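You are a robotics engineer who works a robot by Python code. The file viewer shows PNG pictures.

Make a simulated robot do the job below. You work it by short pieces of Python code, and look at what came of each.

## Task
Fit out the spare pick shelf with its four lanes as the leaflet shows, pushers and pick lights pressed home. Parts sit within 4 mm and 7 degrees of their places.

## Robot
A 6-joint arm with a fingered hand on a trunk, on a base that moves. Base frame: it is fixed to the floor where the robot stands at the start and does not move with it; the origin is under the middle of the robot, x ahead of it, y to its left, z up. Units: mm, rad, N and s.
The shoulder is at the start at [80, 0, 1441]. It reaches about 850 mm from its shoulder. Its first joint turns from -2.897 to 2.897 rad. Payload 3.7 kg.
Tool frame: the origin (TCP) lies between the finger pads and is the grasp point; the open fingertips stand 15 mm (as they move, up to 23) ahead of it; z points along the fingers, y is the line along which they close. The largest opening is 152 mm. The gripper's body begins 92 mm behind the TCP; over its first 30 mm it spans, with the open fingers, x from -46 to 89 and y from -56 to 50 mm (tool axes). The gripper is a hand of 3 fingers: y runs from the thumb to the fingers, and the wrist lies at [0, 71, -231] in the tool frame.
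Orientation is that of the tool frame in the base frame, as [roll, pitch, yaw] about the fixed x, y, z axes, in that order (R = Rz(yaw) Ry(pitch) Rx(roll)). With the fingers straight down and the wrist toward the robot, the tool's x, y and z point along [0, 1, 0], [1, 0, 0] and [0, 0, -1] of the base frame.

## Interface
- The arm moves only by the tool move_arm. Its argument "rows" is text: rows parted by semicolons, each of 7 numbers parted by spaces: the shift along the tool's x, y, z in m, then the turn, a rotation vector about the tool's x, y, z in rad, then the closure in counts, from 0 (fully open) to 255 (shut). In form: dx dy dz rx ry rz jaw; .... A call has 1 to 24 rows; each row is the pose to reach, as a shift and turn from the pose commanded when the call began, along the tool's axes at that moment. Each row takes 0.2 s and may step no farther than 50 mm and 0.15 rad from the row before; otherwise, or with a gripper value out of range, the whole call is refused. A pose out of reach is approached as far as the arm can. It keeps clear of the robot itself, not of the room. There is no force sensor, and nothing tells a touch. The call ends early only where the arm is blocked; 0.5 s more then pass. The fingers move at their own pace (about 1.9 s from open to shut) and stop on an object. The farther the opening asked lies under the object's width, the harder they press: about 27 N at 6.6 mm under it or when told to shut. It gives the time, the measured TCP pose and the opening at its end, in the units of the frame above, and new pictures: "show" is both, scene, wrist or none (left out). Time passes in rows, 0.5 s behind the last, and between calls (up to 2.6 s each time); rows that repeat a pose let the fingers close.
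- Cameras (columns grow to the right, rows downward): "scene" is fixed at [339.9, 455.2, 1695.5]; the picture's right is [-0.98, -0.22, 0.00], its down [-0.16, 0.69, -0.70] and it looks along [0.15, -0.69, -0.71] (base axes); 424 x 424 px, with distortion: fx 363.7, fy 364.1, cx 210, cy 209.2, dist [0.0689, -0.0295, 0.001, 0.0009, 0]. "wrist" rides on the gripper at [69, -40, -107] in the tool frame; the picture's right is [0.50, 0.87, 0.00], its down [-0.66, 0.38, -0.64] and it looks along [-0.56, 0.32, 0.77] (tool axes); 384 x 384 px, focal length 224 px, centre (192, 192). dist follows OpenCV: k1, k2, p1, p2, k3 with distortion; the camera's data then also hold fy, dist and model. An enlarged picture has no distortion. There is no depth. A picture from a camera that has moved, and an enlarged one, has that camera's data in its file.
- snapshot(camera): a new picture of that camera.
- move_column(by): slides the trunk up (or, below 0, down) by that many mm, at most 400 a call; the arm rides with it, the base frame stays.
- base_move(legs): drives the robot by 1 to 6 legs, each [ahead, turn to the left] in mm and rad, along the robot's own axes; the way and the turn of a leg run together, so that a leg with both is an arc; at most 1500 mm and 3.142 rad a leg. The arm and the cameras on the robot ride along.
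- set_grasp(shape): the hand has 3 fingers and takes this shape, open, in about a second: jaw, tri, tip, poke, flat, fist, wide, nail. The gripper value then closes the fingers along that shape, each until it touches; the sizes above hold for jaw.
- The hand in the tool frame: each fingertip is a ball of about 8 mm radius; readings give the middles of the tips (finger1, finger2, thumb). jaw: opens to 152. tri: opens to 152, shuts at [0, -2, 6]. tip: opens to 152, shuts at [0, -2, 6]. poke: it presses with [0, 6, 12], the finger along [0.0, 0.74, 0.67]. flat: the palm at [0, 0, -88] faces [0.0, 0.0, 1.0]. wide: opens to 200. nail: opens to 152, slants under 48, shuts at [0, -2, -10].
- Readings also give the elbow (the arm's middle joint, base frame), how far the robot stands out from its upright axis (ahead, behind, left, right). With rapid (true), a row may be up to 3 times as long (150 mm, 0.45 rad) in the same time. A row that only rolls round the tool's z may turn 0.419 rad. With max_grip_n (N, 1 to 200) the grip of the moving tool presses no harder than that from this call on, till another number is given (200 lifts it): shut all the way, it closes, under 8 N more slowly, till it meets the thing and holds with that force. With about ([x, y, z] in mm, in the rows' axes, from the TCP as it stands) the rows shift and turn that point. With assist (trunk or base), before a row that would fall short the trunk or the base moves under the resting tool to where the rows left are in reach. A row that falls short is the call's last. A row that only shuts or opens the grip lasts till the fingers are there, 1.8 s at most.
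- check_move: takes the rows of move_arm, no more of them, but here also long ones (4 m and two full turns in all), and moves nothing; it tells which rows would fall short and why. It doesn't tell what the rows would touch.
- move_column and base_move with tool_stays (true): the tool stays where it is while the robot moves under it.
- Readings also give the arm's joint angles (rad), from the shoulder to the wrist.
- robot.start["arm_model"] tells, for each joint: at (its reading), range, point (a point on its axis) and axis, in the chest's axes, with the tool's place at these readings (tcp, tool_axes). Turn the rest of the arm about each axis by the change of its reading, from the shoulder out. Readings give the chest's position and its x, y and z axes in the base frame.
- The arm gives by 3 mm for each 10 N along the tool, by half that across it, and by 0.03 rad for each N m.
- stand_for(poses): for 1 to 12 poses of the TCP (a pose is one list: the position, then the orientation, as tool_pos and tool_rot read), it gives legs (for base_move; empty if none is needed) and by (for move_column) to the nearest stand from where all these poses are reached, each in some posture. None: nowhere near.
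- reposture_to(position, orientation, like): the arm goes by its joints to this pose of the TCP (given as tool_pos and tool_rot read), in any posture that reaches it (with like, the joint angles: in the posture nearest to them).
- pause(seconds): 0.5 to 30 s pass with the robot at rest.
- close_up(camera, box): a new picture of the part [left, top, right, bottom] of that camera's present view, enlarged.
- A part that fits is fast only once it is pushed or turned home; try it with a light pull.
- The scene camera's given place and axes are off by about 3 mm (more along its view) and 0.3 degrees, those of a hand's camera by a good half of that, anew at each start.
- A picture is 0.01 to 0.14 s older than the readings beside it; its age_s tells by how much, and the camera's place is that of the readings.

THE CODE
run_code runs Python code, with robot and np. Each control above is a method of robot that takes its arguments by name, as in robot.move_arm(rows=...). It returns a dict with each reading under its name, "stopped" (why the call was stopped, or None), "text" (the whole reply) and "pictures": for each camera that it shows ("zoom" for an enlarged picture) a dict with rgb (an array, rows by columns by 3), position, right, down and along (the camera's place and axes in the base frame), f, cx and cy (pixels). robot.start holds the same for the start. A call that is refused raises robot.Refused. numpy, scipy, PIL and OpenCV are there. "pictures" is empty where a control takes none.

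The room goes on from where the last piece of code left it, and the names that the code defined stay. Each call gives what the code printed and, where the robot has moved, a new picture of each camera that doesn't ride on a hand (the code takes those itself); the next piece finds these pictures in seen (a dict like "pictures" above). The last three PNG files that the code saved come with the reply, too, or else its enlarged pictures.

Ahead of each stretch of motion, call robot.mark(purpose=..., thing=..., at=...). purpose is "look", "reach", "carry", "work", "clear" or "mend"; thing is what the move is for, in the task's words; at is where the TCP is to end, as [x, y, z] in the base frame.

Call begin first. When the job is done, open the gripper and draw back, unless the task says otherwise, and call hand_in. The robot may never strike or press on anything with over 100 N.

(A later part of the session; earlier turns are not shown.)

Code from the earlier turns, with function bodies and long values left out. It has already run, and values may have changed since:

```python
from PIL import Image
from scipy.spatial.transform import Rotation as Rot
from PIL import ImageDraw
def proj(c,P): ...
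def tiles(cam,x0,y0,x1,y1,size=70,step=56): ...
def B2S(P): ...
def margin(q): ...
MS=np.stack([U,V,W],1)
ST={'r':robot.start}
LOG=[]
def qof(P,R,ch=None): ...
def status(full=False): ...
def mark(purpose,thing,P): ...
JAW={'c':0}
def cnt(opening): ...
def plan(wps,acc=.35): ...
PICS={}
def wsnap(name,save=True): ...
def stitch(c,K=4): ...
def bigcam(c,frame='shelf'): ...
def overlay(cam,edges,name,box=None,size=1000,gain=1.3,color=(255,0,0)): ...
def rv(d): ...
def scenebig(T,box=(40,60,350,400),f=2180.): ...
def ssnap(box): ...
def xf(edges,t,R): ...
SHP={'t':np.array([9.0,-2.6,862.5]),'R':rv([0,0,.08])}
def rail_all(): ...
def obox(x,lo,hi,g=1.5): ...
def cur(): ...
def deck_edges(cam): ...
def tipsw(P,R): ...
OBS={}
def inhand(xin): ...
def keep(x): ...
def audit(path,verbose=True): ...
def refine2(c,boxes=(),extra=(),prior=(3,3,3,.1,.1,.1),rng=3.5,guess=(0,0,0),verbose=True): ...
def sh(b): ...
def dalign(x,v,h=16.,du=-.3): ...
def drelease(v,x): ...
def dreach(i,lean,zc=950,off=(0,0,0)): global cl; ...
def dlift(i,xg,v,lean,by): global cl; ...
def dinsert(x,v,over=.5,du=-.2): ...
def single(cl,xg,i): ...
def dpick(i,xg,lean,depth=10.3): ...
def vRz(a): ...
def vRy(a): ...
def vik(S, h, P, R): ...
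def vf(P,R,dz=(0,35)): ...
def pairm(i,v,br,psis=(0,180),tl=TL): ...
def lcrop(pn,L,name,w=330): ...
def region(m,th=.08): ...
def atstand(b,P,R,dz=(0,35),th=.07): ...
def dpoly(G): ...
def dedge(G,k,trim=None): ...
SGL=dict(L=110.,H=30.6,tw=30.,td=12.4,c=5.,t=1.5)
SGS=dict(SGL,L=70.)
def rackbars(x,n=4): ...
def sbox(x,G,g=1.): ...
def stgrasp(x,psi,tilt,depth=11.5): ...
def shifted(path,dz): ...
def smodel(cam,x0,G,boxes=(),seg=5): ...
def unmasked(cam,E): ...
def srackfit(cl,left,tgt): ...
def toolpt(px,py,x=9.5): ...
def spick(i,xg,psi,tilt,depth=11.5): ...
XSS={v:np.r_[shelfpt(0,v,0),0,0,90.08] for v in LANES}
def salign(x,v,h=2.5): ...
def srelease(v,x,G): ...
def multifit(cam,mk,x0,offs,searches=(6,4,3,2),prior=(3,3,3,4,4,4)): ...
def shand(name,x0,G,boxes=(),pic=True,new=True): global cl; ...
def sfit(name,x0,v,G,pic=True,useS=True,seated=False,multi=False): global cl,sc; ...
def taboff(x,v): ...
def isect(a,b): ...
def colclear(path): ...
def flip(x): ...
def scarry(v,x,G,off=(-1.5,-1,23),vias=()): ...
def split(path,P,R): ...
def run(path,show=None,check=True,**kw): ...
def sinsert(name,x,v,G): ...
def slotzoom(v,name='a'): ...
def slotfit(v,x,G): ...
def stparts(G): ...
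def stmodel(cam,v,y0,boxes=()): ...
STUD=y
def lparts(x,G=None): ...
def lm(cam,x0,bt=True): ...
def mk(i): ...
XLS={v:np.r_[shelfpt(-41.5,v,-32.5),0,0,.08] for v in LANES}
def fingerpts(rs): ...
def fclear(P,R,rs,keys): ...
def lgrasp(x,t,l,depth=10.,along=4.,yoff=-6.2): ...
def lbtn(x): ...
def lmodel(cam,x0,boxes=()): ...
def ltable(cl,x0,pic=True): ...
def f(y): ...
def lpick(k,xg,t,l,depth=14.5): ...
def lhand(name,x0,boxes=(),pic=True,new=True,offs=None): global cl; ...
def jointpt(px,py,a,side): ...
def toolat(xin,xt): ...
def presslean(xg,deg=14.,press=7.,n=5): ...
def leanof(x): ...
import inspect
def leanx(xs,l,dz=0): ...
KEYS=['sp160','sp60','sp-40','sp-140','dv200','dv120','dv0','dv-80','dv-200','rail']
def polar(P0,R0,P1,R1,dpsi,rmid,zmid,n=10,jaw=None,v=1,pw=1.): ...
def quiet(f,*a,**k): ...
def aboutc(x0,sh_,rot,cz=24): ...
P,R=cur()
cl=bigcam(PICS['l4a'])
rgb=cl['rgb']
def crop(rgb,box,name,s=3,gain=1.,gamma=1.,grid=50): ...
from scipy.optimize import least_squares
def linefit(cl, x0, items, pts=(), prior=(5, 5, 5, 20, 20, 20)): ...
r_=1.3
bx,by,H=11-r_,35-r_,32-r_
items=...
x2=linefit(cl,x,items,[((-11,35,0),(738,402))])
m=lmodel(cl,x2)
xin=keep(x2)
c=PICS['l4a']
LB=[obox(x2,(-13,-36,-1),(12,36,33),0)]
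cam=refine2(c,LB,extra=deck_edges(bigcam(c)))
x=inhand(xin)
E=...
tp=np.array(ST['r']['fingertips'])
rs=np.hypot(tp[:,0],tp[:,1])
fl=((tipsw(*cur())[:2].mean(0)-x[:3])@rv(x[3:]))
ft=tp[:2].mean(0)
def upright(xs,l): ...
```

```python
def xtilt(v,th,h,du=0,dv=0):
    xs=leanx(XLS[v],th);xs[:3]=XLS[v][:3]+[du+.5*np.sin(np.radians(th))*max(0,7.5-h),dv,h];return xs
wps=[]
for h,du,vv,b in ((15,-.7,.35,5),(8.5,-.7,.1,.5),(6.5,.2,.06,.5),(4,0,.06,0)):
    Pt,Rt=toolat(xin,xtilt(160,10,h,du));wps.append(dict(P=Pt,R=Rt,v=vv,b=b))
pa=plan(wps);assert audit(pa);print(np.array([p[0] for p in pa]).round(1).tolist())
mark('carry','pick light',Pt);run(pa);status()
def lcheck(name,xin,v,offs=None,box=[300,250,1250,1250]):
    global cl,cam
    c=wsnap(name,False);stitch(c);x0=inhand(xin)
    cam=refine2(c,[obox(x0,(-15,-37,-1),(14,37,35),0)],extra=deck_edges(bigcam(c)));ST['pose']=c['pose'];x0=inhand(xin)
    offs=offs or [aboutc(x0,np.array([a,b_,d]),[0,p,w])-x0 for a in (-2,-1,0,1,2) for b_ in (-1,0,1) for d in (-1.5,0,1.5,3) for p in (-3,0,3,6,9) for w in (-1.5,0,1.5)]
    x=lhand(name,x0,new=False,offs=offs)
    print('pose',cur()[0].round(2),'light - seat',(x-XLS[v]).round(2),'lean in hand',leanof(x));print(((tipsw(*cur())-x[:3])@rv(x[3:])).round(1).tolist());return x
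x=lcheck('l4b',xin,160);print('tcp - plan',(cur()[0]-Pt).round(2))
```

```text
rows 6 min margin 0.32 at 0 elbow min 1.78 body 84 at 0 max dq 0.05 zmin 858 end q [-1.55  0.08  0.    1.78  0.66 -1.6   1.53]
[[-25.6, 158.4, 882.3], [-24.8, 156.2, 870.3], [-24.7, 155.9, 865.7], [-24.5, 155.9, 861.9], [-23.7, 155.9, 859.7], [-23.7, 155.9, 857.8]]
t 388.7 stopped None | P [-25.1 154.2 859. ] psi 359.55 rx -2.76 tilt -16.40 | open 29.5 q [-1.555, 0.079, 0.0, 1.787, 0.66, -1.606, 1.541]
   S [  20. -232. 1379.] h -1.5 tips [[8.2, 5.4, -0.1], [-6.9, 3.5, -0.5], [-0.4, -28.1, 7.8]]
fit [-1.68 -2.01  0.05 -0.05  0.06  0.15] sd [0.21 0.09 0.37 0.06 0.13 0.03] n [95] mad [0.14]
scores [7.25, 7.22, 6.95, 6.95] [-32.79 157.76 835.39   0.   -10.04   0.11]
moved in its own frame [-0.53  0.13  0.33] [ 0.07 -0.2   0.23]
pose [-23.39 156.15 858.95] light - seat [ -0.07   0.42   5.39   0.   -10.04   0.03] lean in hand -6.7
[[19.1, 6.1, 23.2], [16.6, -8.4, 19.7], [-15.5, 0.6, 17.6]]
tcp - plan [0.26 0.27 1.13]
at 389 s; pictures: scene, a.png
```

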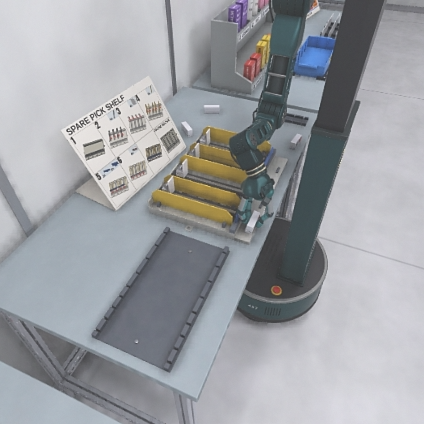

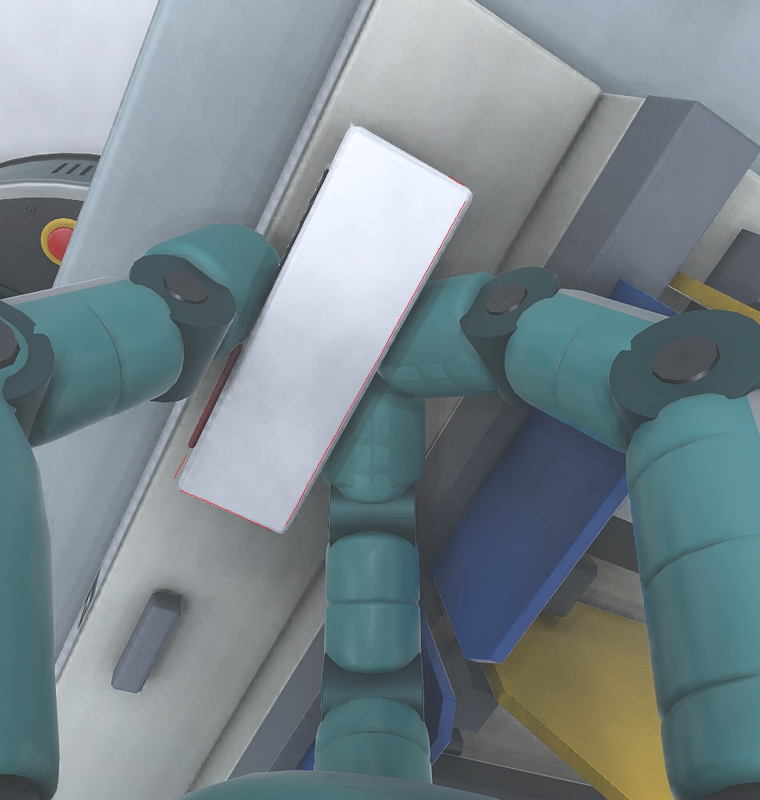

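```python
x=inhand(xin);print((x-XLS[160]).round(2))
def upright(xs,l,dt=0,dz=0):
    P0,R0=toolat(xin,xs);l0=np.degrees(np.arctan2(R0[0,2],np.hypot(R0[1,2],R0[2,2])));Rt=rv([0,-(l-l0),0])@rv([dt,0,0])@R0
    return xs[:3]+rv(xs[3:])@(fl+[0,0,dz])-Rt@ft,Rt
for dt in (0,-4,-8,-12,-16):
  for l in (4,7,10):
    Pt,Rt=upright(XLS[160],l,dt);o=fclear(Pt,Rt,rs,KEYS);q=qof(Pt,Rt);print(dt,l,Pt.round(1),Rt[:,2].round(2),{k:a for k,a in o.items() if a<4},((tipsw(Pt,Rt)-XLS[160][:3])[2]).round(1),round(margin(q),2))
Image.new('RGB',(8,8)).save('a.png')
```

```text
[ 0.51  0.29  5.16 -0.05 -9.84 -0.2 ]
0 4 [-19.9 155.9 851.1] [ 0.06  0.28 -0.96] {'sp160': -0.5, 'sp60': -2.9, 'rail': -1.2} [-14.7   0.6  11.8] 0.42
0 7 [-19.8 155.9 850.9] [ 0.11  0.28 -0.95] {'sp160': -0.4, 'sp60': -1.4, 'rail': -0.7} [-14.2   0.6  10.1] 0.43
0 10 [-19.8 155.9 850.7] [ 0.16  0.28 -0.95] {'sp160': 1.8, 'sp60': -0.8, 'rail': -0.2} [-13.5   0.6   8.5] 0.43
-4 4 [-19.9 155.9 851.2] [ 0.07  0.22 -0.97] {'sp160': -0.4, 'sp60': -2.3, 'rail': -0.6} [-14.7   0.3  11.7] 0.37
-4 7 [-19.9 155.9 850.9] [ 0.12  0.22 -0.97] {'sp160': -0.8, 'sp60': -0.6, 'rail': -0.2} [-14.2   0.3  10. ] 0.38
-4 10 [-19.8 155.9 850.7] [ 0.17  0.22 -0.96] {'sp160': 1.2, 'sp60': -1.1, 'rail': 0.2} [-13.5   0.3   8.4] 0.38
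-8 4 [-19.9 155.9 851.2] [ 0.07  0.15 -0.99] {'sp160': -2.1, 'sp60': -1.7, 'rail': -0.3} [-14.7  -0.   11.6] 0.33
-8 7 [-19.9 155.9 851. ] [ 0.12  0.15 -0.98] {'sp160': -1.3, 'sp60': 0.0, 'rail': 0.2} [-14.1  -0.   10. ] 0.33
-8 10 [-19.8 155.9 850.7] [ 0.17  0.15 -0.97] {'sp160': -0.3, 'sp60': -1.4, 'rail': 0.7} [-13.5  -0.    8.3] 0.34
-12 4 [-19.9 155.9 851.2] [ 0.07  0.08 -0.99] {'sp160': -3.5, 'sp60': -0.9, 'rail': -0.6} [-14.7  -0.3  11.6] 0.29
-12 7 [-19.9 155.9 851. ] [ 0.12  0.08 -0.99] {'sp160': -1.2, 'sp60': -0.2, 'rail': 0.3} [-14.1  -0.3   9.9] 0.29
-12 10 [-19.8 155.9 850.8] [ 0.17  0.08 -0.98] {'sp160': -0.9, 'sp60': -0.7, 'rail': 1.2} [-13.5  -0.3   8.3] 0.3
-16 4 [-19.9 155.9 851.3] [ 0.07  0.01 -1.  ] {'sp160': -4.4, 'sp60': 0.4, 'dv200': 3.1, 'rail': -1.2} [-14.7  -0.6  11.5] 0.25
-16 7 [-19.9 155.9 851. ] [ 0.12  0.01 -0.99] {'sp160': -2.2, 'sp60': 1.3, 'rail': -0.7} [-14.1  -0.6   9.9] 0.26
-16 10 [-19.8 155.9 850.8] [ 0.17  0.01 -0.98] {'sp160': -0.5, 'sp60': 1.3, 'rail': -0.0} [-13.4  -0.6   8.2] 0.26
at 389 s; pictures: a.png
```

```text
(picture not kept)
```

```python
Pa,Ra=toolat(xin,xtilt(160,10,1.5));Pt,Rt=upright(XLS[160],7)
pa=plan([dict(P=Pa,R=Ra,v=.08,b=1),dict(P=Pt-[0.3,0,1.2],R=Rt,v=.06)]);print(np.array([p[0] for p in pa]).round(1).tolist())
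mark('carry','pick light',Pt);run(pa,max_grip_n=5);status()
c=wsnap('l4c',False);stitch(c);x0=XLS[160].copy()
cam=refine2(c,[obox(x0,(-18,-37,-1),(14,37,38),0)],extra=deck_edges(bigcam(c)));ST['pose']=c['pose'];print('tcp - plan',(cur()[0]-Pt).round(2))
offs=[aboutc(x0,np.array([a,b_,d]),[0,p,w],0)-x0 for a in (-1,0,1) for b_ in (-1,0,1) for d in (0,1.5,3,4.5) for p in (-12,-9,-6,-3,0) for w in (-1.5,0,1.5)]
x=lhand('l4c',x0,new=False,offs=offs);print('light - seat',(x-XLS[160]).round(2),'lean in hand',leanof(x));print(((tipsw(*cur())-x[:3])@rv(x[3:])).round(1).tolist())
```

```text
[[-23.4, 155.9, 855.9], [-23.0, 155.9, 854.6], [-22.6, 155.9, 853.9], [-22.2, 155.9, 853.2], [-21.8, 155.9, 852.4], [-21.3, 155.9, 851.7], [-20.9, 155.9, 851.0], [-20.5, 155.9, 850.3], [-20.1, 155.9, 849.7]]
t 390.7 stopped None | P [-25.9 155.  857.7] psi 0.13 rx -5.80 tilt -17.04 | open 31.2 q [-1.588, 0.077, 0.0, 1.784, 0.606, -1.59, 1.536]
   S [  19. -236. 1379.] h -1.5 tips [[15.0, 8.8, 3.1], [-8.0, 5.4, 1.1], [-0.4, -28.1, 7.8]]
fit [-1.96 -1.55  2.1  -0.14  0.05  0.07] sd [0.23 0.1  0.36 0.06 0.13 0.04] n [98] mad [0.17]
tcp - plan [-4.04  0.69  4.71]
scores [7.76, 7.3, 7.26, 7.11] [-31.43 157.81 832.59   2.   -10.46  -0.29]
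moved in its own frame [1.29 0.46 2.59] [  1.99 -10.46  -0.37]
light - seat [  1.29   0.47   2.59   2.   -10.46  -0.37] lean in hand -4.5
[[20.4, 14.9, 21.6], [16.7, -7.8, 17.7], [-17.1, 1.1, 15.9]]
at 391 s; pictures: scene, a.png
```

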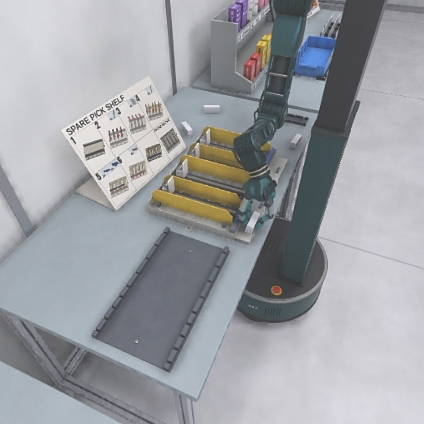

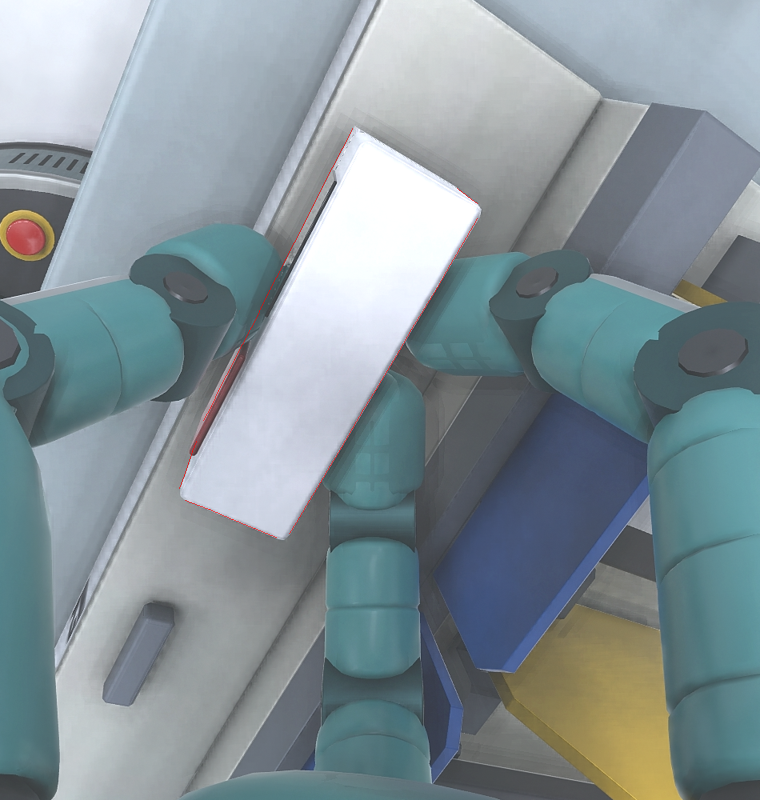

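```python
tp=np.array(ST['r']['fingertips']);rs=np.hypot(tp[:,0],tp[:,1]);P,R=cur();print(fclear(P,R,rs,KEYS));print(np.degrees(Rot.from_matrix(R@Rt.T).as_rotvec()).round(2))
sc=ssnap([228,178,288,238]);print(sc['rgb'].shape)
Image.fromarray(sc['rgb']).resize((1000,1000),Image.BICUBIC).save('s.png')
a=bigcam(PICS['l4b'])['rgb'];b=bigcam(PICS['l4c'])['rgb']
Image.fromarray(np.clip(np.hstack([a[500:1400,600:1300],b[500:1400,600:1300]])*1.5,0,255).astype(np.uint8)).save('a.png')
print(LOG[-2]);print(LOG[-1])
```

```text
{'sp160': 5.4, 'sp60': -1.1, 'sp-40': 100.0, 'sp-140': 177.2, 'dv200': 16.0, 'dv120': 11.5, 'dv0': 92.7, 'dv-80': 169.4, 'dv-200': 287.7, 'rail': 2.2}
[0.69 0.71 0.52]
(359, 359, 3)
{'stopped': None, 't': 388.7, 'tool_pos': [397.3, -335.8, 859.0], 'tool_rot': [3.091, -0.286, 1.39], 'opening': 29.5, 'shape': 'jaw', 'fingertips': [[8.2, 5.4, -0.1], [-6.9, 3.5, -0.5], [-0.4, -28.1, 7.8]], 'joint angles': [-1.555, 0.079, 0.0, 1.787, 0.66, -1.606, 1.541], 'elbow': [385.2, -663.8, 1043.2], "joints allow a turn about the tool's z of": [1.222, -0.698], 'trunk travel left (down, up)': [-740.0, 100.0], 'robot x, y, heading': [292.5, -707.5, -0.217], 'stands out': [268.0, 268.0, 441.0, 304.0], 'chest position': [291.1, -707.0, 1379.4], 'chest axes': [[0.9773, -0.212, -0.0001], [0.212, 0.9773, 0.0001], [0.0, -0.0001, 1.0]]}
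{'stopped': None, 't': 390.7, 'tool_pos': [396.7, -334.8, 857.7], 'tool_rot': [3.035, -0.296, 1.417], 'opening': 31.2, 'shape': 'jaw', 'fingertips': [[15.0, 8.8, 3.1], [-8.0, 5.4, 1.1], [-0.4, -28.1, 7.8]], 'joint angles': [-1.588, 0.077, 0.0, 1.784, 0.606, -1.59, 1.536], 'elbow': [382.0, -663.7, 1044.6], "joints allow a turn about the tool's z of": [1.222, -0.698], 'trunk travel left (down, up)': [-740.0, 100.0], 'robot x, y, heading': [292.5, -707.5, -0.217], 'stands out': [268.0, 268.0, 439.0, 304.0], 'chest position': [290.3, -710.3, 1379.1], 'chest axes': [[0.9773, -0.2118, 0.0011], [0.2118, 0.9773, 0.0016], [-0.0014, -0.0013, 1.0]]}
at 391 s; pictures: s.png, a.png
```

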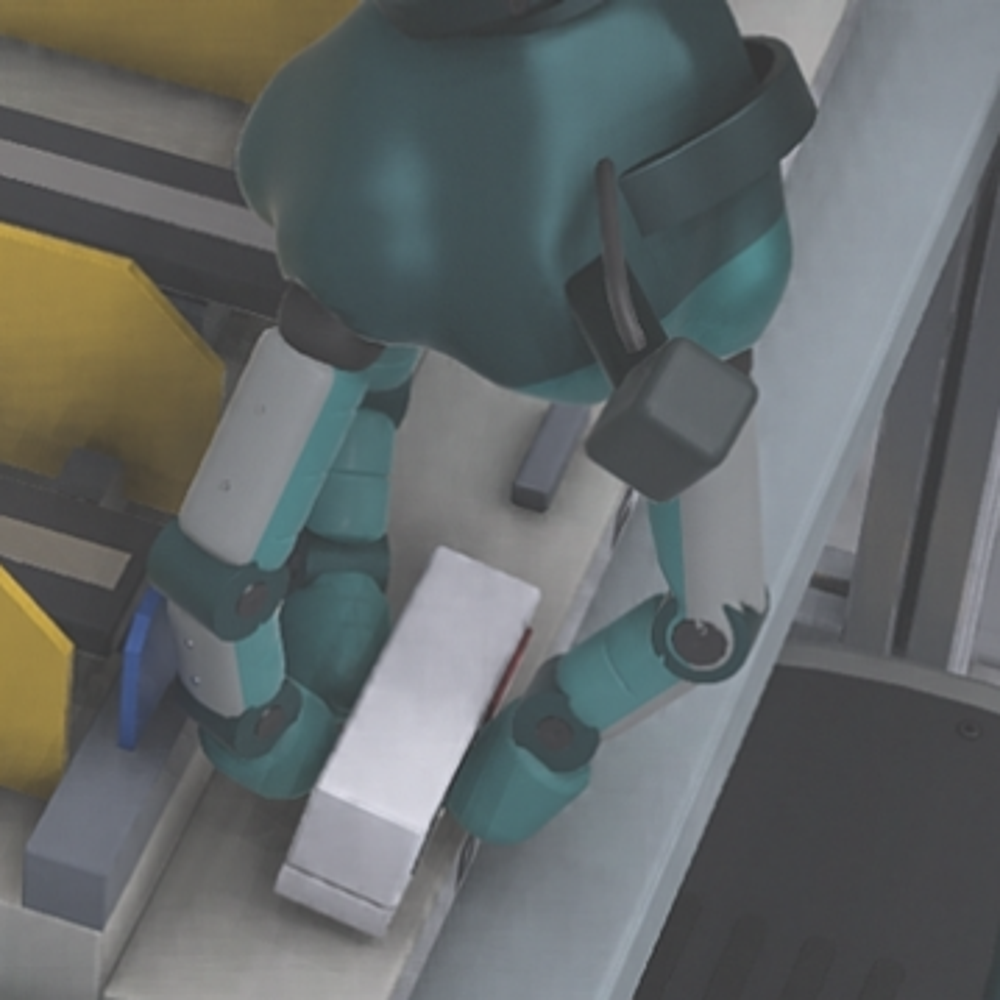

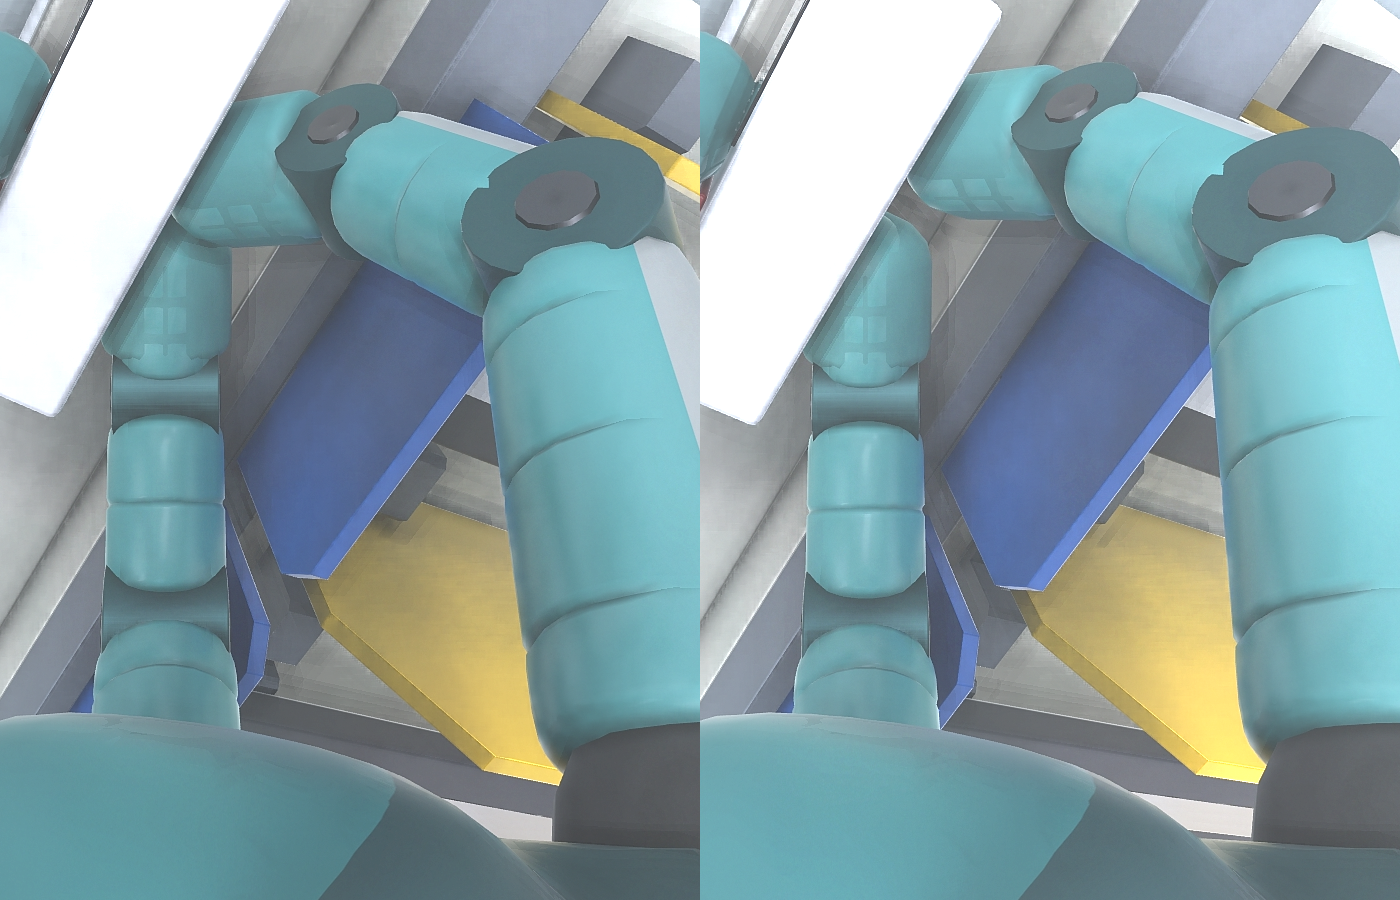

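```python
sc=ssnap([228,195,276,243]);print(sc['rgb'].shape,sc['f'])
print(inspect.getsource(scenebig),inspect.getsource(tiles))
def boxedges(x,lo,hi):
    import itertools
    C=np.array(list(itertools.product(*zip(lo,hi))),float);Cw=x[:3]+C@rv(x[3:6]).T
    return [(Cw[i],Cw[j]) for i in range(8) for j in range(i) if (C[i]!=C[j]).sum()==1]
E=boxedges(x,(-11,-35,0),(11,35,32))+boxedges(XLS[60],(-4,-15,0),(4,15,7.5))+boxedges(XLS[160],(-4,-15,0),(4,15,7.5))+list(xf(rail_all(),SHP['t'],SHP['R']))
overlay(sc,E,'s',box=[0,0,sc['rgb'].shape[1],sc['rgb'].shape[0]],size=1100,gain=1.3)
```

```text
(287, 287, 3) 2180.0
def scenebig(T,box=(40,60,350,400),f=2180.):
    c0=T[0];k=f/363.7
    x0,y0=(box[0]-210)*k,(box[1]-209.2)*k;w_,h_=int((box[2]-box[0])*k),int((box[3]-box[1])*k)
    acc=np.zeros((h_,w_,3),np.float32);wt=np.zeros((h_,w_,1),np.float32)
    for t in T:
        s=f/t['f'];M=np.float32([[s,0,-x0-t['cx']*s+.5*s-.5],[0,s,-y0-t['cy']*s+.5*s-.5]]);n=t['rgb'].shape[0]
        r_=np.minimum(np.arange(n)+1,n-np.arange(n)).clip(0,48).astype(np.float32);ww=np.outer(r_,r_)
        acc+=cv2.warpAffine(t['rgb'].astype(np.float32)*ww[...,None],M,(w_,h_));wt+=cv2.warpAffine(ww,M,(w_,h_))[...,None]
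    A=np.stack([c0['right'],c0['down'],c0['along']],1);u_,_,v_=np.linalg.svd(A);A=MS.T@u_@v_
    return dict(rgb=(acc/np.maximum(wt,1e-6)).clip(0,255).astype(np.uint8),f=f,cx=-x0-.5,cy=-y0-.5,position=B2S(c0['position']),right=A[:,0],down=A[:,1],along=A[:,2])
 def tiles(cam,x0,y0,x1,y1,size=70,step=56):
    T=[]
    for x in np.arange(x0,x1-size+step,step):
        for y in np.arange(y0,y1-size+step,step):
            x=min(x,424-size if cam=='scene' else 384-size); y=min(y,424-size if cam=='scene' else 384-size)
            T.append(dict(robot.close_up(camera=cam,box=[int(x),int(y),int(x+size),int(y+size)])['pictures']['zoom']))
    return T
at 391 s; pictures: s.png
```

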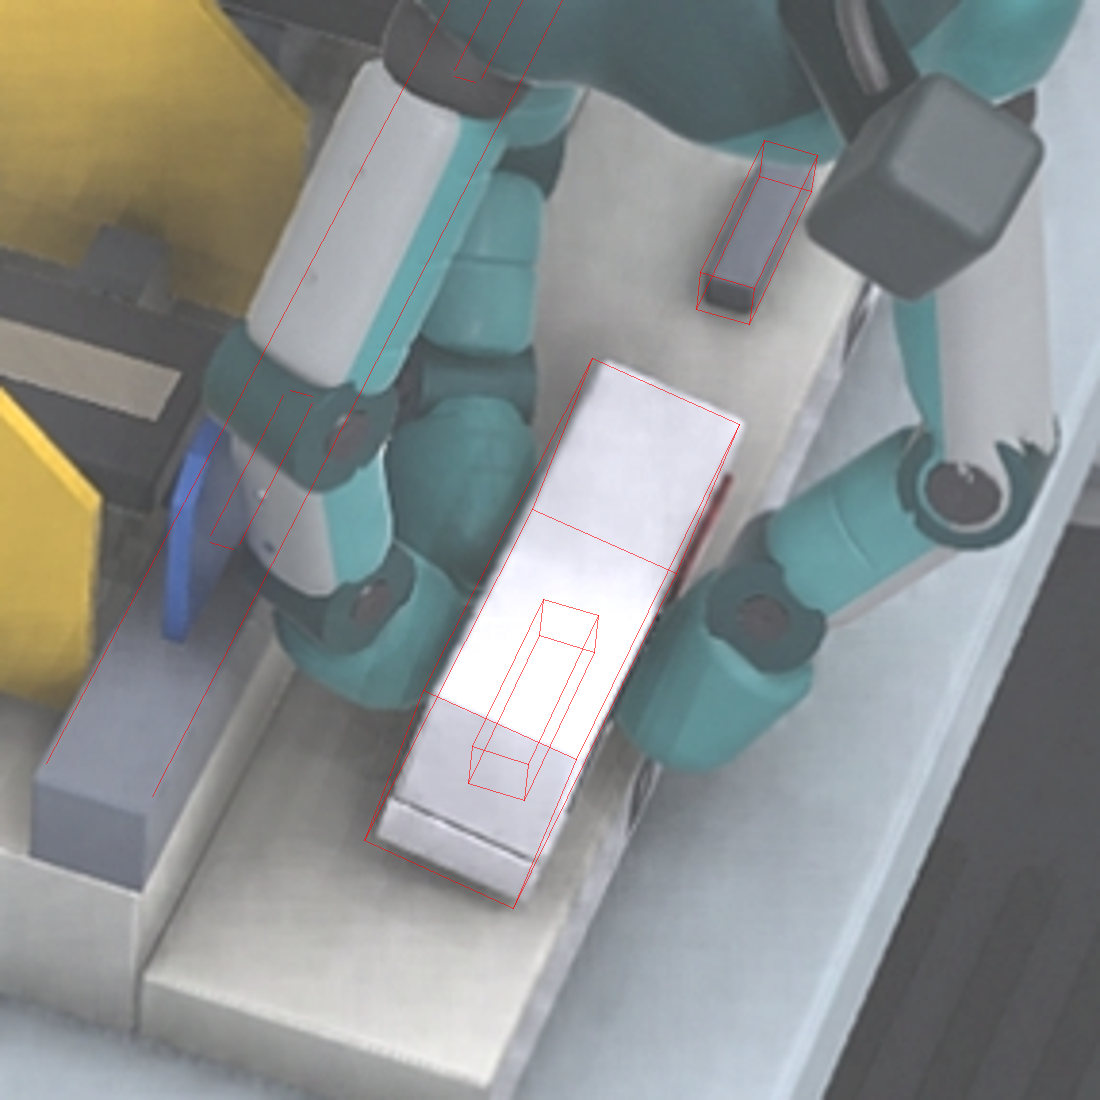

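```python
for i,l in enumerate(LOG):
    if 'chest axes' not in l: continue
    z=np.array(l['chest axes'])[2];m=np.hypot(z[0],z[1])
    if m>0.00045:
        for k in (i-1,i,i+1):
            if k>=len(LOG):continue
            L_=LOG[k];z=np.array(L_['chest axes'])[2];b=np.array(L_['robot x, y, heading'][:2]);d=np.array(L_['tool_pos'][:2])-b
            print(k,L_['t'],B2S(L_['tool_pos']).round(1),'tilt',(MS.T@z*1000)[:2].round(1),'arm',(MS.T@np.r_[d,0])[:2].round(0),L_['opening'],[a for a in L_ if a not in LOG[-2]])
        print()
Image.new('RGB',(8,8)).save('a.png')
```

```text
1 4.0 [-543.5  -42.8 1027.1] tilt [-0.2  0.3] arm [-216. -405.] 152.0 []
2 7.4 [-14.4 -23.1 975.1] tilt [-0.3 -0.4] arm [ 313. -385.] 100.5 []
3 10.6 [ 95.3 462.9 900.4] tilt [0.  0.3] arm [422. 101.] 53.6 []

20 38.6 [108.7 340.4 918.6] tilt [0.2 0.1] arm [436. -22.] 40.8 []
21 40.5 [116.4  31.3 919.2] tilt [0.1 1.7] arm [ 373. -219.] 41.1 []
22 42.4 [155.6 -35.2 900.8] tilt [0.3 0.2] arm [ 413. -286.] 41.1 []

33 62.6 [ 180.1 -146.   874. ] tilt [ 0.1 -0.1] arm [ 437. -397.] 21.6 []
34 63.8 [ 183.7 -144.9  868.4] tilt [0.  0.5] arm [ 441. -396.] 22.0 []
35 65.2 [ 185.2 -145.2  867.1] tilt [-1.   0.6] arm [ 442. -396.] 22.0 []

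34 63.8 [ 183.7 -144.9  868.4] tilt [0.  0.5] arm [ 441. -396.] 22.0 []
35 65.2 [ 185.2 -145.2  867.1] tilt [-1.   0.6] arm [ 442. -396.] 22.0 []
36 66.8 [ 185.2 -139.5  866.7] tilt [-0.1  0.3] arm [ 442. -390.] 72.7 []

38 69.9 [ 182.9 -127.1  938.4] tilt [0.1 0. ] arm [ 440. -378.] 64.3 []
39 71.8 [  70.8 -390.2  937.3] tilt [-0.4 -1.8] arm [ 306. -498.] 64.3 []
40 75.9 [ 187.1 -443.3  977.2] tilt [ 0.2 -0.2] arm [ 422. -551.] 48.2 []

46 87.9 [ 241.6 -140.9  925.9] tilt [-0.4  0.2] arm [ 477. -249.] 9.1 []
47 89.2 [ 242.  -141.4  925.8] tilt [-1.3  0.7] arm [ 477. -249.] 10.6 []
48 90.3 [ 240.5 -141.8  929.4] tilt [0.1 0. ] arm [ 476. -249.] 10.5 []

62 132.2 [240.6 -41.7 937.1] tilt [0. 0.] arm [286.  89.] 7.7 []
63 134.6 [241.4 -42.6 927.4] tilt [-1.2 -0.4] arm [287.  88.] 8.8 []
64 135.7 [241.6 -41.4 930.1] tilt [-0.1 -0. ] arm [287.  89.] 8.8 []

73 154.6 [242.2  56.8 927.4] tilt [-0.1  0.1] arm [288. 187.] 7.4 []
74 155.9 [241.5  57.8 925.4] tilt [-1.2 -0.8] arm [287. 188.] 7.7 []
75 157.0 [241.1  56.  928.8] tilt [-0.1 -0.1] arm [287. 186.] 7.9 []

85 177.8 [242.2 156.6 926.4] tilt [-0.4 -0.2] arm [288. 287.] 8.3 []
86 179.1 [241.7 156.9 925.1] tilt [-1.  -0.6] arm [287. 287.] 8.3 []
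87 180.3 [241.8 158.  929.1] tilt [-0.1  0.2] arm [288. 288.] 8.2 []

90 184.2 [242.4 156.3 987.4] tilt [-0.   0.1] arm [288. 286.] 37.1 []
91 190.1 [100.9 159.8 986.4] tilt [-0.5  0.7] arm [406. -11.] 37.1 []
92 193.7 [186.3 355.4 985.7] tilt [0.3 0.6] arm [492. 185.] 31.6 []

91 190.1 [100.9 159.8 986.4] tilt [-0.5  0.7] arm [406. -11.] 37.1 []
92 193.7 [186.3 355.4 985.7] tilt [0.3 0.6] arm [492. 185.] 31.6 []
93 197.3 [ 103.5  631.9 1054.2] tilt [0.1 0. ] arm [409. 461.] 28.4 []

95 200.8 [102.8 632.9 875.8] tilt [0.1 0.1] arm [408. 462.] 25.2 []
96 202.1 [103.  633.  875.5] tilt [0.3 0.4] arm [409. 462.] 2.0 []
97 203.4 [102.8 632.3 929.5] tilt [0.3 0.3] arm [408. 462.] 2.5 []

109 228.1 [104.3 565.3 915. ] tilt [0.2 0. ] arm [410. 395.] 26.8 []
110 229.6 [102.7 563.7 873.9] tilt [0.3 0.5] arm [408. 393.] 20.6 []
111 230.7 [102.7 563.4 873.9] tilt [0.3 0.3] arm [408. 393.] 2.2 []

177 371.4 [ 489.  -510.1  888.3] tilt [ 0.  -0.1] arm [ 548. -279.] 47.8 []
178 372.5 [ 497.  -513.4  843.4] tilt [-0.8  0.7] arm [ 556. -283.] 50.0 []
179 373.8 [ 496.3 -514.7  842.4] tilt [-0.5  0.1] arm [ 555. -284.] 31.7 []

178 372.5 [ 497.  -513.4  843.4] tilt [-0.8  0.7] arm [ 556. -283.] 50.0 []
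179 373.8 [ 496.3 -514.7  842.4] tilt [-0.5  0.1] arm [ 555. -284.] 31.7 []
180 375.2 [ 495.9 -515.   843. ] tilt [-1.2  0.2] arm [ 555. -284.] 60.9 []

179 373.8 [ 496.3 -514.7  842.4] tilt [-0.5  0.1] arm [ 555. -284.] 31.7 []
180 375.2 [ 495.9 -515.   843. ] tilt [-1.2  0.2] arm [ 555. -284.] 60.9 []
181 376.7 [ 493.1 -511.4  839.9] tilt [ 0.3 -0. ] arm [ 552. -281.] 45.5 []

182 378.1 [ 492.6 -511.7  839.9] tilt [ 0.  -0.1] arm [ 551. -281.] 30.3 []
183 379.7 [ 496.4 -512.5  842.7] tilt [-2.7  1.3] arm [ 555. -282.] 30.6 []
184 383.4 [ 300.5  -66.9 1011.8] tilt [ 0.2 -0.2] arm [359. 164.] 29.1 []

186 388.7 [-25.1 154.2 859. ] tilt [ 0.  -0.1] arm [ 34. 385.] 29.5 []
187 390.7 [-25.9 155.  857.7] tilt [-1.1 -1.5] arm [ 33. 386.] 31.2 []
at 391 s; pictures: a.png
```

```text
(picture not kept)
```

```python
def rel(d,n=3,dR=None,about=None,jaw=None,extra=0,**kw):
    P,R=cur();j0=JAW['c'];j1=j0 if jaw is None else jaw;pa=[];a=P if about is None else np.array(about)
    for s in np.linspace(0,1,n+1)[1:]:
        D=np.eye(3) if dR is None else rv(np.array(dR)*s)
        pa.append((a+D@(P-a)+np.array(d)*s,D@R,int(round(j0+(j1-j0)*s))))
    run(pa+pa[-1:]*extra,**kw);status();print('chest tilt',(MS.T@np.array(ST['r']['chest axes'])[2]*1000)[:2].round(1))
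def lseat(name,v,ps=(-12,-9,-6,-3,0,3),ds=(0,1.5,3,4.5)):
    global cam
    c=wsnap(name,False);stitch(c);x0=XLS[v].copy()
    cam=refine2(c,[obox(x0,(-18,-37,-1),(14,37,38),0)],extra=deck_edges(bigcam(c)));ST['pose']=c['pose']
    offs=[aboutc(x0,np.array([a,b_,d]),[0,p,w],0)-x0 for a in (-1,0,1) for b_ in (-1,0,1) for d in ds for p in ps for w in (-1.5,0,1.5)]
    x=lhand(name,x0,new=False,offs=offs);print('TCP',cur()[0].round(2),'light - seat',(x-XLS[v]).round(2),'lean in hand',leanof(x));print(((tipsw(*cur())-x[:3])@rv(x[3:])).round(1).tolist());return x
mark('work','pick light',cur()[0]+[3.5,0,0]);rel([0,0,4.5],3,max_grip_n=2)
x=lseat('l4d',160)
```

```text
t 391.6 stopped None | P [-23.5 154.4 857.2] psi 0.04 rx -6.09 tilt -16.58 | open 32.0 q [-1.592, 0.08, 0.0, 1.787, 0.597, -1.599, 1.548]
   S [  19. -232. 1379.] h -1.5 tips [[17.5, 10.0, 4.6], [-9.6, 5.0, -0.4], [-0.4, -28.1, 7.8]]
chest tilt [-1.2 -0.3]
fit [-5.41 -4.25  8.74 -0.08 -0.    0.11] sd [0.26 0.11 0.39 0.07 0.13 0.04] n [111] mad [0.18]
scores [5.05, 4.75, 4.61, 4.51] [-27.56 158.75 830.1   -0.77 -10.78  -1.39]
moved in its own frame [5.16 1.4  0.1 ] [ -0.77 -10.78  -1.47]
TCP [-18.09 158.7  848.47] light - seat [  5.16   1.41   0.1   -0.77 -10.78  -1.47] lean in hand -4.8
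[[22.3, 18.3, 16.3], [17.7, -9.2, 13.3], [-15.9, 1.3, 11.0]]
at 392 s; pictures: scene, a.png
```

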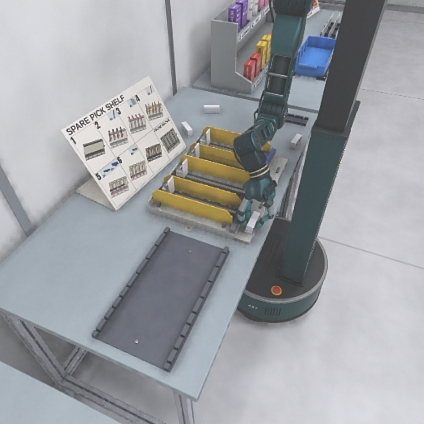

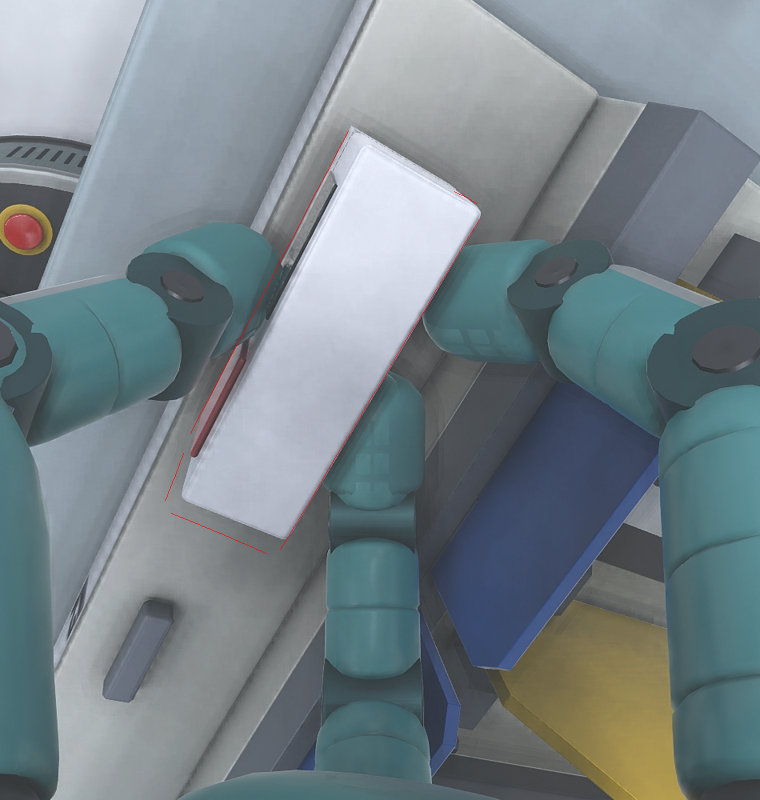

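```python
ST.pop('pose',None)
c=PICS['l4d'];x0=XLS[160].copy();c['pose']=c['pose_read']
g=c['pose_read'][0]-PICS['l4c']['pose'][0]
cam=refine2(c,[obox(x0,(-18,-37,-1),(14,37,38),0)],extra=deck_edges(bigcam(c)),guess=g,rng=1.4,prior=(3,3,1.5,.1,.1,.1));ST['pose']=c['pose'];print(cur()[0])
print({k:np.round(v,1) for k,v in XSS.items()})
a=bigcam(PICS['l4b'])['rgb'];b=bigcam(PICS['l4d'])['rgb']
Image.fromarray(np.clip(np.hstack([a[500:1400,600:1300],b[500:1400,600:1300]])*1.5,0,255).astype(np.uint8)).save('a.png')
sc=ssnap([228,195,276,243])
E=boxedges(XLS[160],(-11,-35,0),(11,35,32))+boxedges(XLS[60],(-4,-15,0),(4,15,7.5))
overlay(sc,E,'s',box=[0,0,sc['rgb'].shape[1],sc['rgb'].shape[0]],size=1100,gain=1.1)
```

```text
fit [-5.32 -4.23  8.63 -0.09 -0.02  0.11] sd [0.27 0.12 0.39 0.07 0.13 0.04] n [109] mad [0.19]
[-18.17918784 158.68030537 848.57410156]
{160: array([  8.8, 157.4, 862.5,   0. ,   0. ,  90.1]), 60: array([  8.9,  57.4, 862.5,   0. ,   0. ,  90.1]), -40: array([  9.1, -42.6, 862.5,   0. ,   0. ,  90.1]), -140: array([   9.2, -142.6,  862.5,    0. ,    0. ,   90.1])}
at 392 s; pictures: a.png, s.png
```

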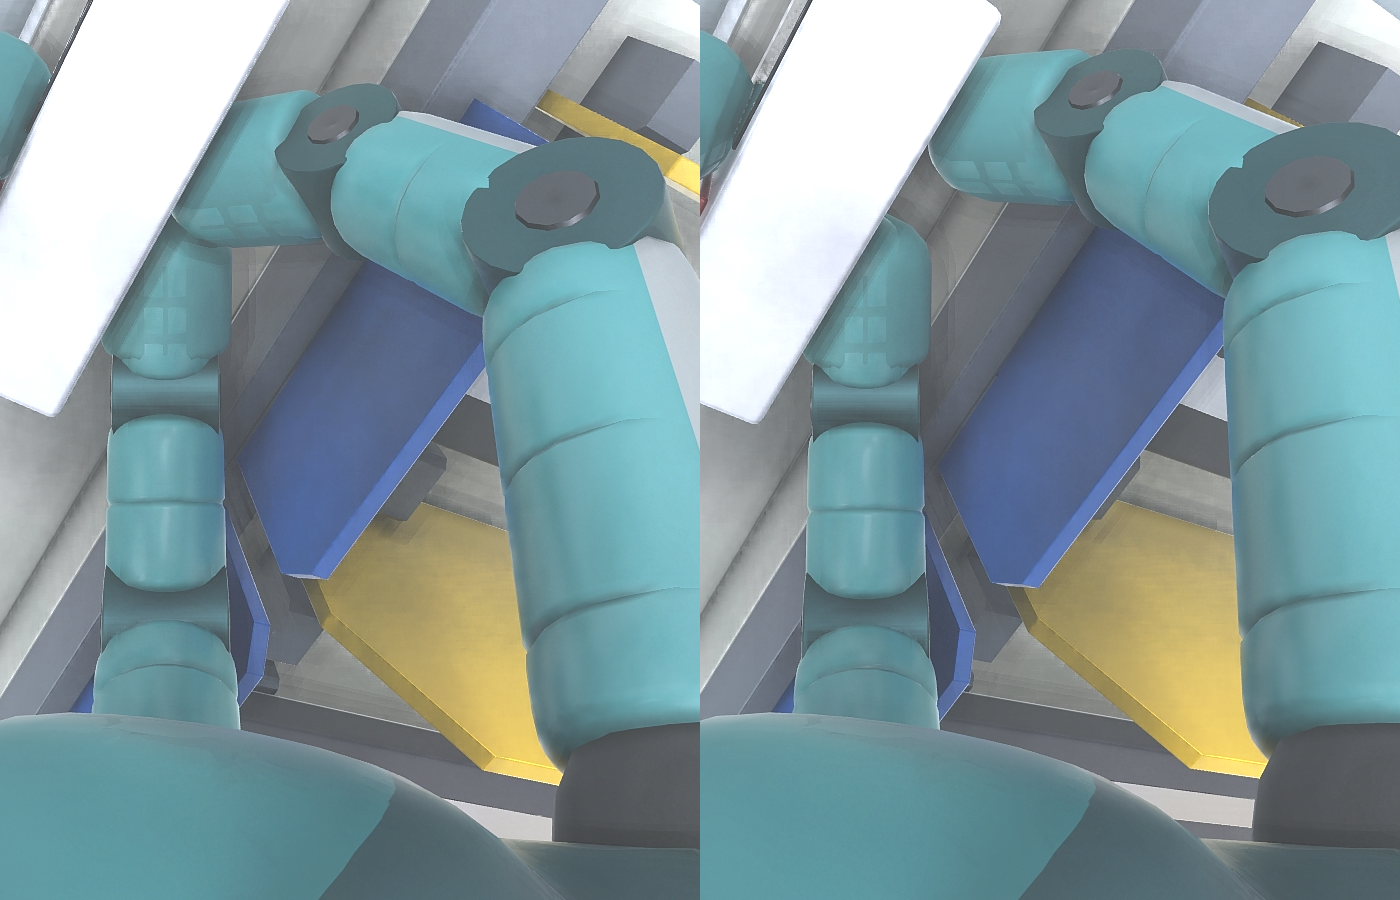

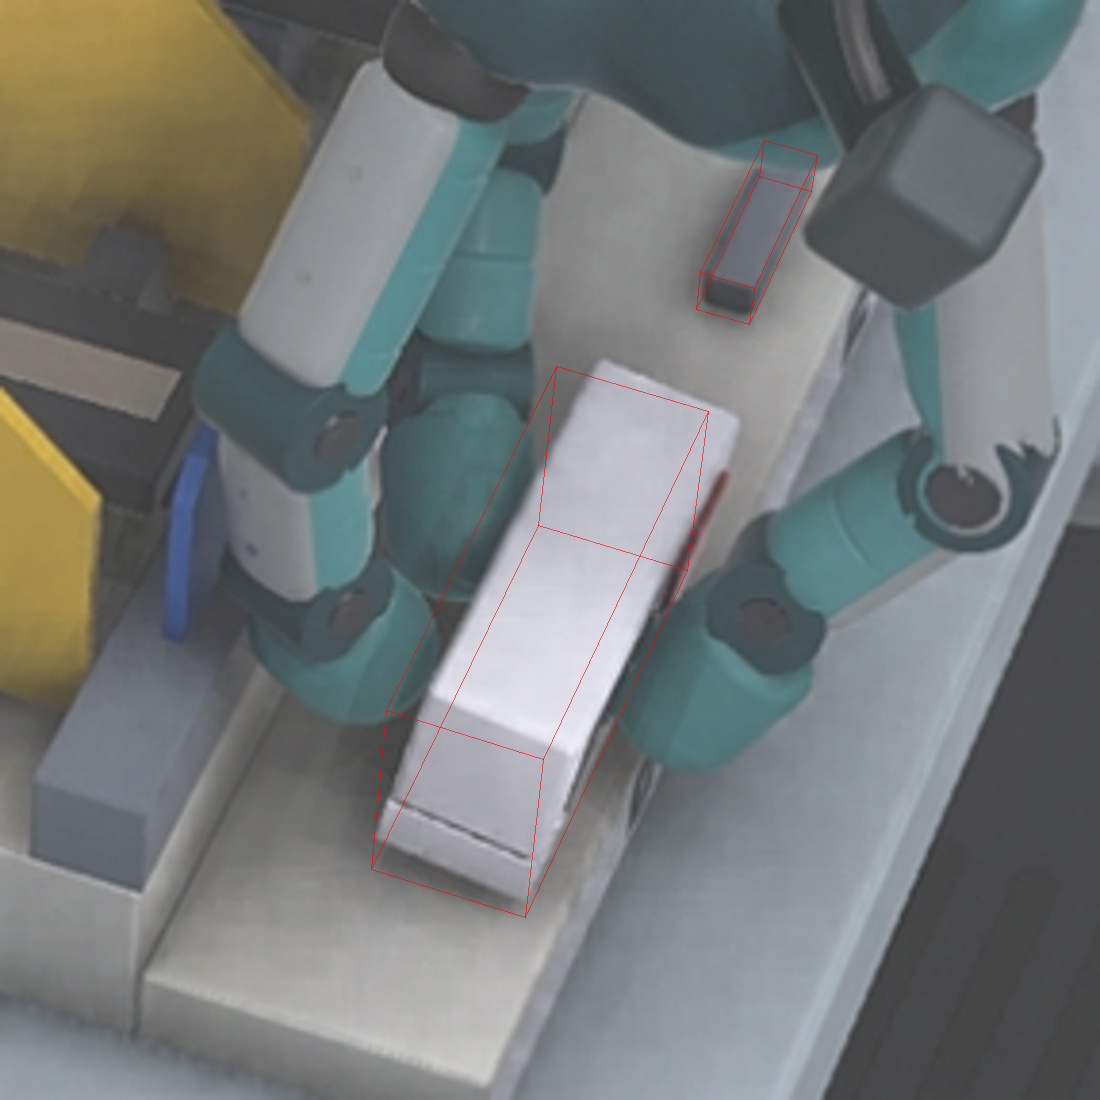

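```python
P=PICS['l4c']['pose'][0].copy();R=PICS['l4d']['pose_read'][1]
Pc=P+[4,-.6,-.2]   # commanded pose (the hand lags it by ~4 mm)
th=P+R@np.array([0,-28,7.8]);pa=[]
for du,l,o in ((-2.6,2,22),(-5,4,24),(-6.2,6,32),(-7,7.5,39),(-7,8,43),(-7,8,43)):
    D=rv([0,-l,0]);pa.append((th+D@(Pc-th)+[du,0,0],D@R,cnt(o)))
    r_=o/2+8;print(pa[-1][0].round(1),{k:a for k,a in fclear(*pa[-1][:2],(r_,r_,max(r_,28)),KEYS).items() if a<6})
tipsf=lambda r:np.array([[r*.866,r/2,7],[-r*.866,r/2,7],[0,-r,7]])
print((pa[-1][0]+tipsf(29.5)@pa[-1][1].T-XLS[160][:3]).round(1));print(audit(pa))
Image.new('RGB',(8,8)).save('a.png')
```

```text
[-22.9 156.  856.5] {'sp160': 2.5, 'sp60': -2.3, 'rail': -2.4}
[-25.7 156.  857.5] {'sp160': 5.0, 'sp60': -1.5, 'rail': -0.0}
[-27.3 156.  858.6] {'sp160': 5.6, 'sp60': -1.4, 'rail': 0.8}
[-28.5 156.  859.4] {'sp60': -1.2, 'rail': 2.0}
[-28.6 156.  859.6] {'sp60': -1.3, 'rail': 2.3}
[-28.6 156.  859.6] {'sp60': -1.3, 'rail': 2.3}
[[ 18.3  25.1  33.8]
 [ 21.9 -23.8  19.6]
 [-22.9   0.6  15.9]]
rows 6 min margin 0.41 at 0 elbow min 1.79 body 75 at 4 max dq 0.04 zmin 856 end q [-1.7   0.09  0.    1.8   0.43 -1.59  1.61]
True
at 392 s; pictures: a.png
```

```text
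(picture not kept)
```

```python
print(SGL,SGS,OBS['sp60'])
def kclear(P,R,rs,zs=None):
    F=fingerpts(rs);S_=P+F[:,:3]@R.T;o={}
    for v,hw in ((160,38.),(60,58.),(-40,38.),(-140,58.)):
        l=S_-XSS[v][:3];a=np.abs(l[:,1]);d=np.c_[-1.5-l[:,0],a-hw,l[:,2]-31]
        dd=np.linalg.norm(np.maximum(d,0),axis=1)+np.minimum(d.max(1),0)
        dd=np.maximum(dd,((a-hw)+(l[:,2]-31)+7)/np.sqrt(2));o[v]=round(float((dd-F[:,3]).min()),1)
    o['rail']=fclear(P,R,rs,['rail'])['rail'];return {k:a for k,a in o.items() if a<9}
print('now',kclear(P,R,(20,10.8,28)))
pa=[]
for du,l,t,o in ((-2.6,2,2.5,22),(-5,4,5.5,24),(-6.2,6,9,32),(-7,7.5,12,39),(-7,8,13.5,43),(-7,8,13.5,43)):
    D=rv([0,-l,0])@rv([-t,0,0]);pa.append((th+D@(Pc-th)+[du,0,0],D@R,cnt(o)))
    r_=o/2+8;print(pa[-1][0].round(1),kclear(*pa[-1][:2],(r_,r_,max(r_,28))))
print((pa[-1][0]+tipsf(29.5)@pa[-1][1].T-XLS[160][:3]).round(1));print(audit(pa))
Image.new('RGB',(8,8)).save('a.png')
```

```text
{'L': 110.0, 'H': 31.0, 'tw': 30.0, 'td': 12.0, 'c': 5.0, 't': 1.5} {'L': 70.0, 'H': 31.0, 'tw': 30.0, 'td': 12.0, 'c': 5.0, 't': 1.5} (array([  8.91622422,  57.39994151, 862.5       ]), array([[-0.00139626, -0.99999903,  0.        ],
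       [ 0.99999903, -0.00139626,  0.        ],
       [ 0.        ,  0.        ,  1.        ]]), array([-55. ,  -1.5,   0. ]), array([55. ,  1.5, 31. ]))
now {160: 3.9, 60: -2.9, 'rail': 1.6}
[-22.9 156.4 856.6] {160: 2.5, 60: -6.0, 'rail': -1.4}
[-25.7 157.  857.8] {160: 5.2, 60: -2.3, 'rail': 2.1}
[-27.4 157.6 858.9] {160: 6.0, 60: 0.4, 'rail': 5.0}
[-28.5 158.2 859.7] {160: 6.6, 60: 3.1, 'rail': 5.1}
[-28.7 158.4 860. ] {160: 6.3, 60: 4.5, 'rail': 4.5}
[-28.7 158.4 860. ] {160: 6.3, 60: 4.5, 'rail': 4.5}
[[ 19.1  27.4  28. ]
 [ 21.  -23.6  25.5]
 [-22.9   0.7  16.1]]
rows 6 min margin 0.24 at 4 elbow min 1.61 body 69 at 4 max dq 0.05 zmin 857 end q [-1.69  0.26  0.    1.61  0.46 -1.77  1.73]
True
at 392 s; pictures: a.png
```

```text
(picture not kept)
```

```python
def kclear(P,R,rs,zs=None):
    F=fingerpts(rs);S_=P+F[:,:3]@R.T;o={}
    for v,hw in ((160,35.),(60,55.),(-40,35.),(-140,55.)):
        l=S_-XSS[v][:3];a=np.abs(l[:,1]);d=np.c_[-1.5-l[:,0],a-hw,l[:,2]-31]
        dd=np.linalg.norm(np.maximum(d,0),axis=1)+np.minimum(d.max(1),0)
        dd=np.maximum(dd,((a-hw)+(l[:,2]-31)+5)/np.sqrt(2));o[v]=round(float((dd-F[:,3]).min()),1)
    o['rail']=fclear(P,R,rs,['rail'])['rail'];return {k:a for k,a in o.items() if a<9}
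mark('clear','pick light',pa[-1][0]);ST['pose']=(Pc,R);run(pa);status();print('chest tilt',(MS.T@np.array(ST['r']['chest axes'])[2]*1000)[:2].round(1))
c=wsnap('l4e',False);stitch(c)
Image.fromarray(bigcam(c)['rgb'][200:1400,200:1400]).save('a.png')
sc=ssnap([228,195,276,243])
E=boxedges(XLS[160],(-11,-35,0),(11,35,32))+boxedges(XLS[60],(-4,-15,0),(4,15,7.5))
overlay(sc,E,'s',box=[0,0,sc['rgb'].shape[1],sc['rgb'].shape[0]],size=1100,gain=1.1)
```

```text
t 393.1 stopped None | P [-30.2 157.1 859.3] psi 1.53 rx -14.29 tilt -2.47 | open 40.9 q [-1.702, 0.258, 0.0, 1.606, 0.454, -1.766, 1.74]
   S [  22. -232. 1379.] h -1.5 tips [[21.8, 12.7, 6.0], [-13.9, 7.9, 0.9], [0.1, -32.7, 7.1]]
chest tilt [0.2 0.1]
at 393 s; pictures: scene, a.png, s.png
```

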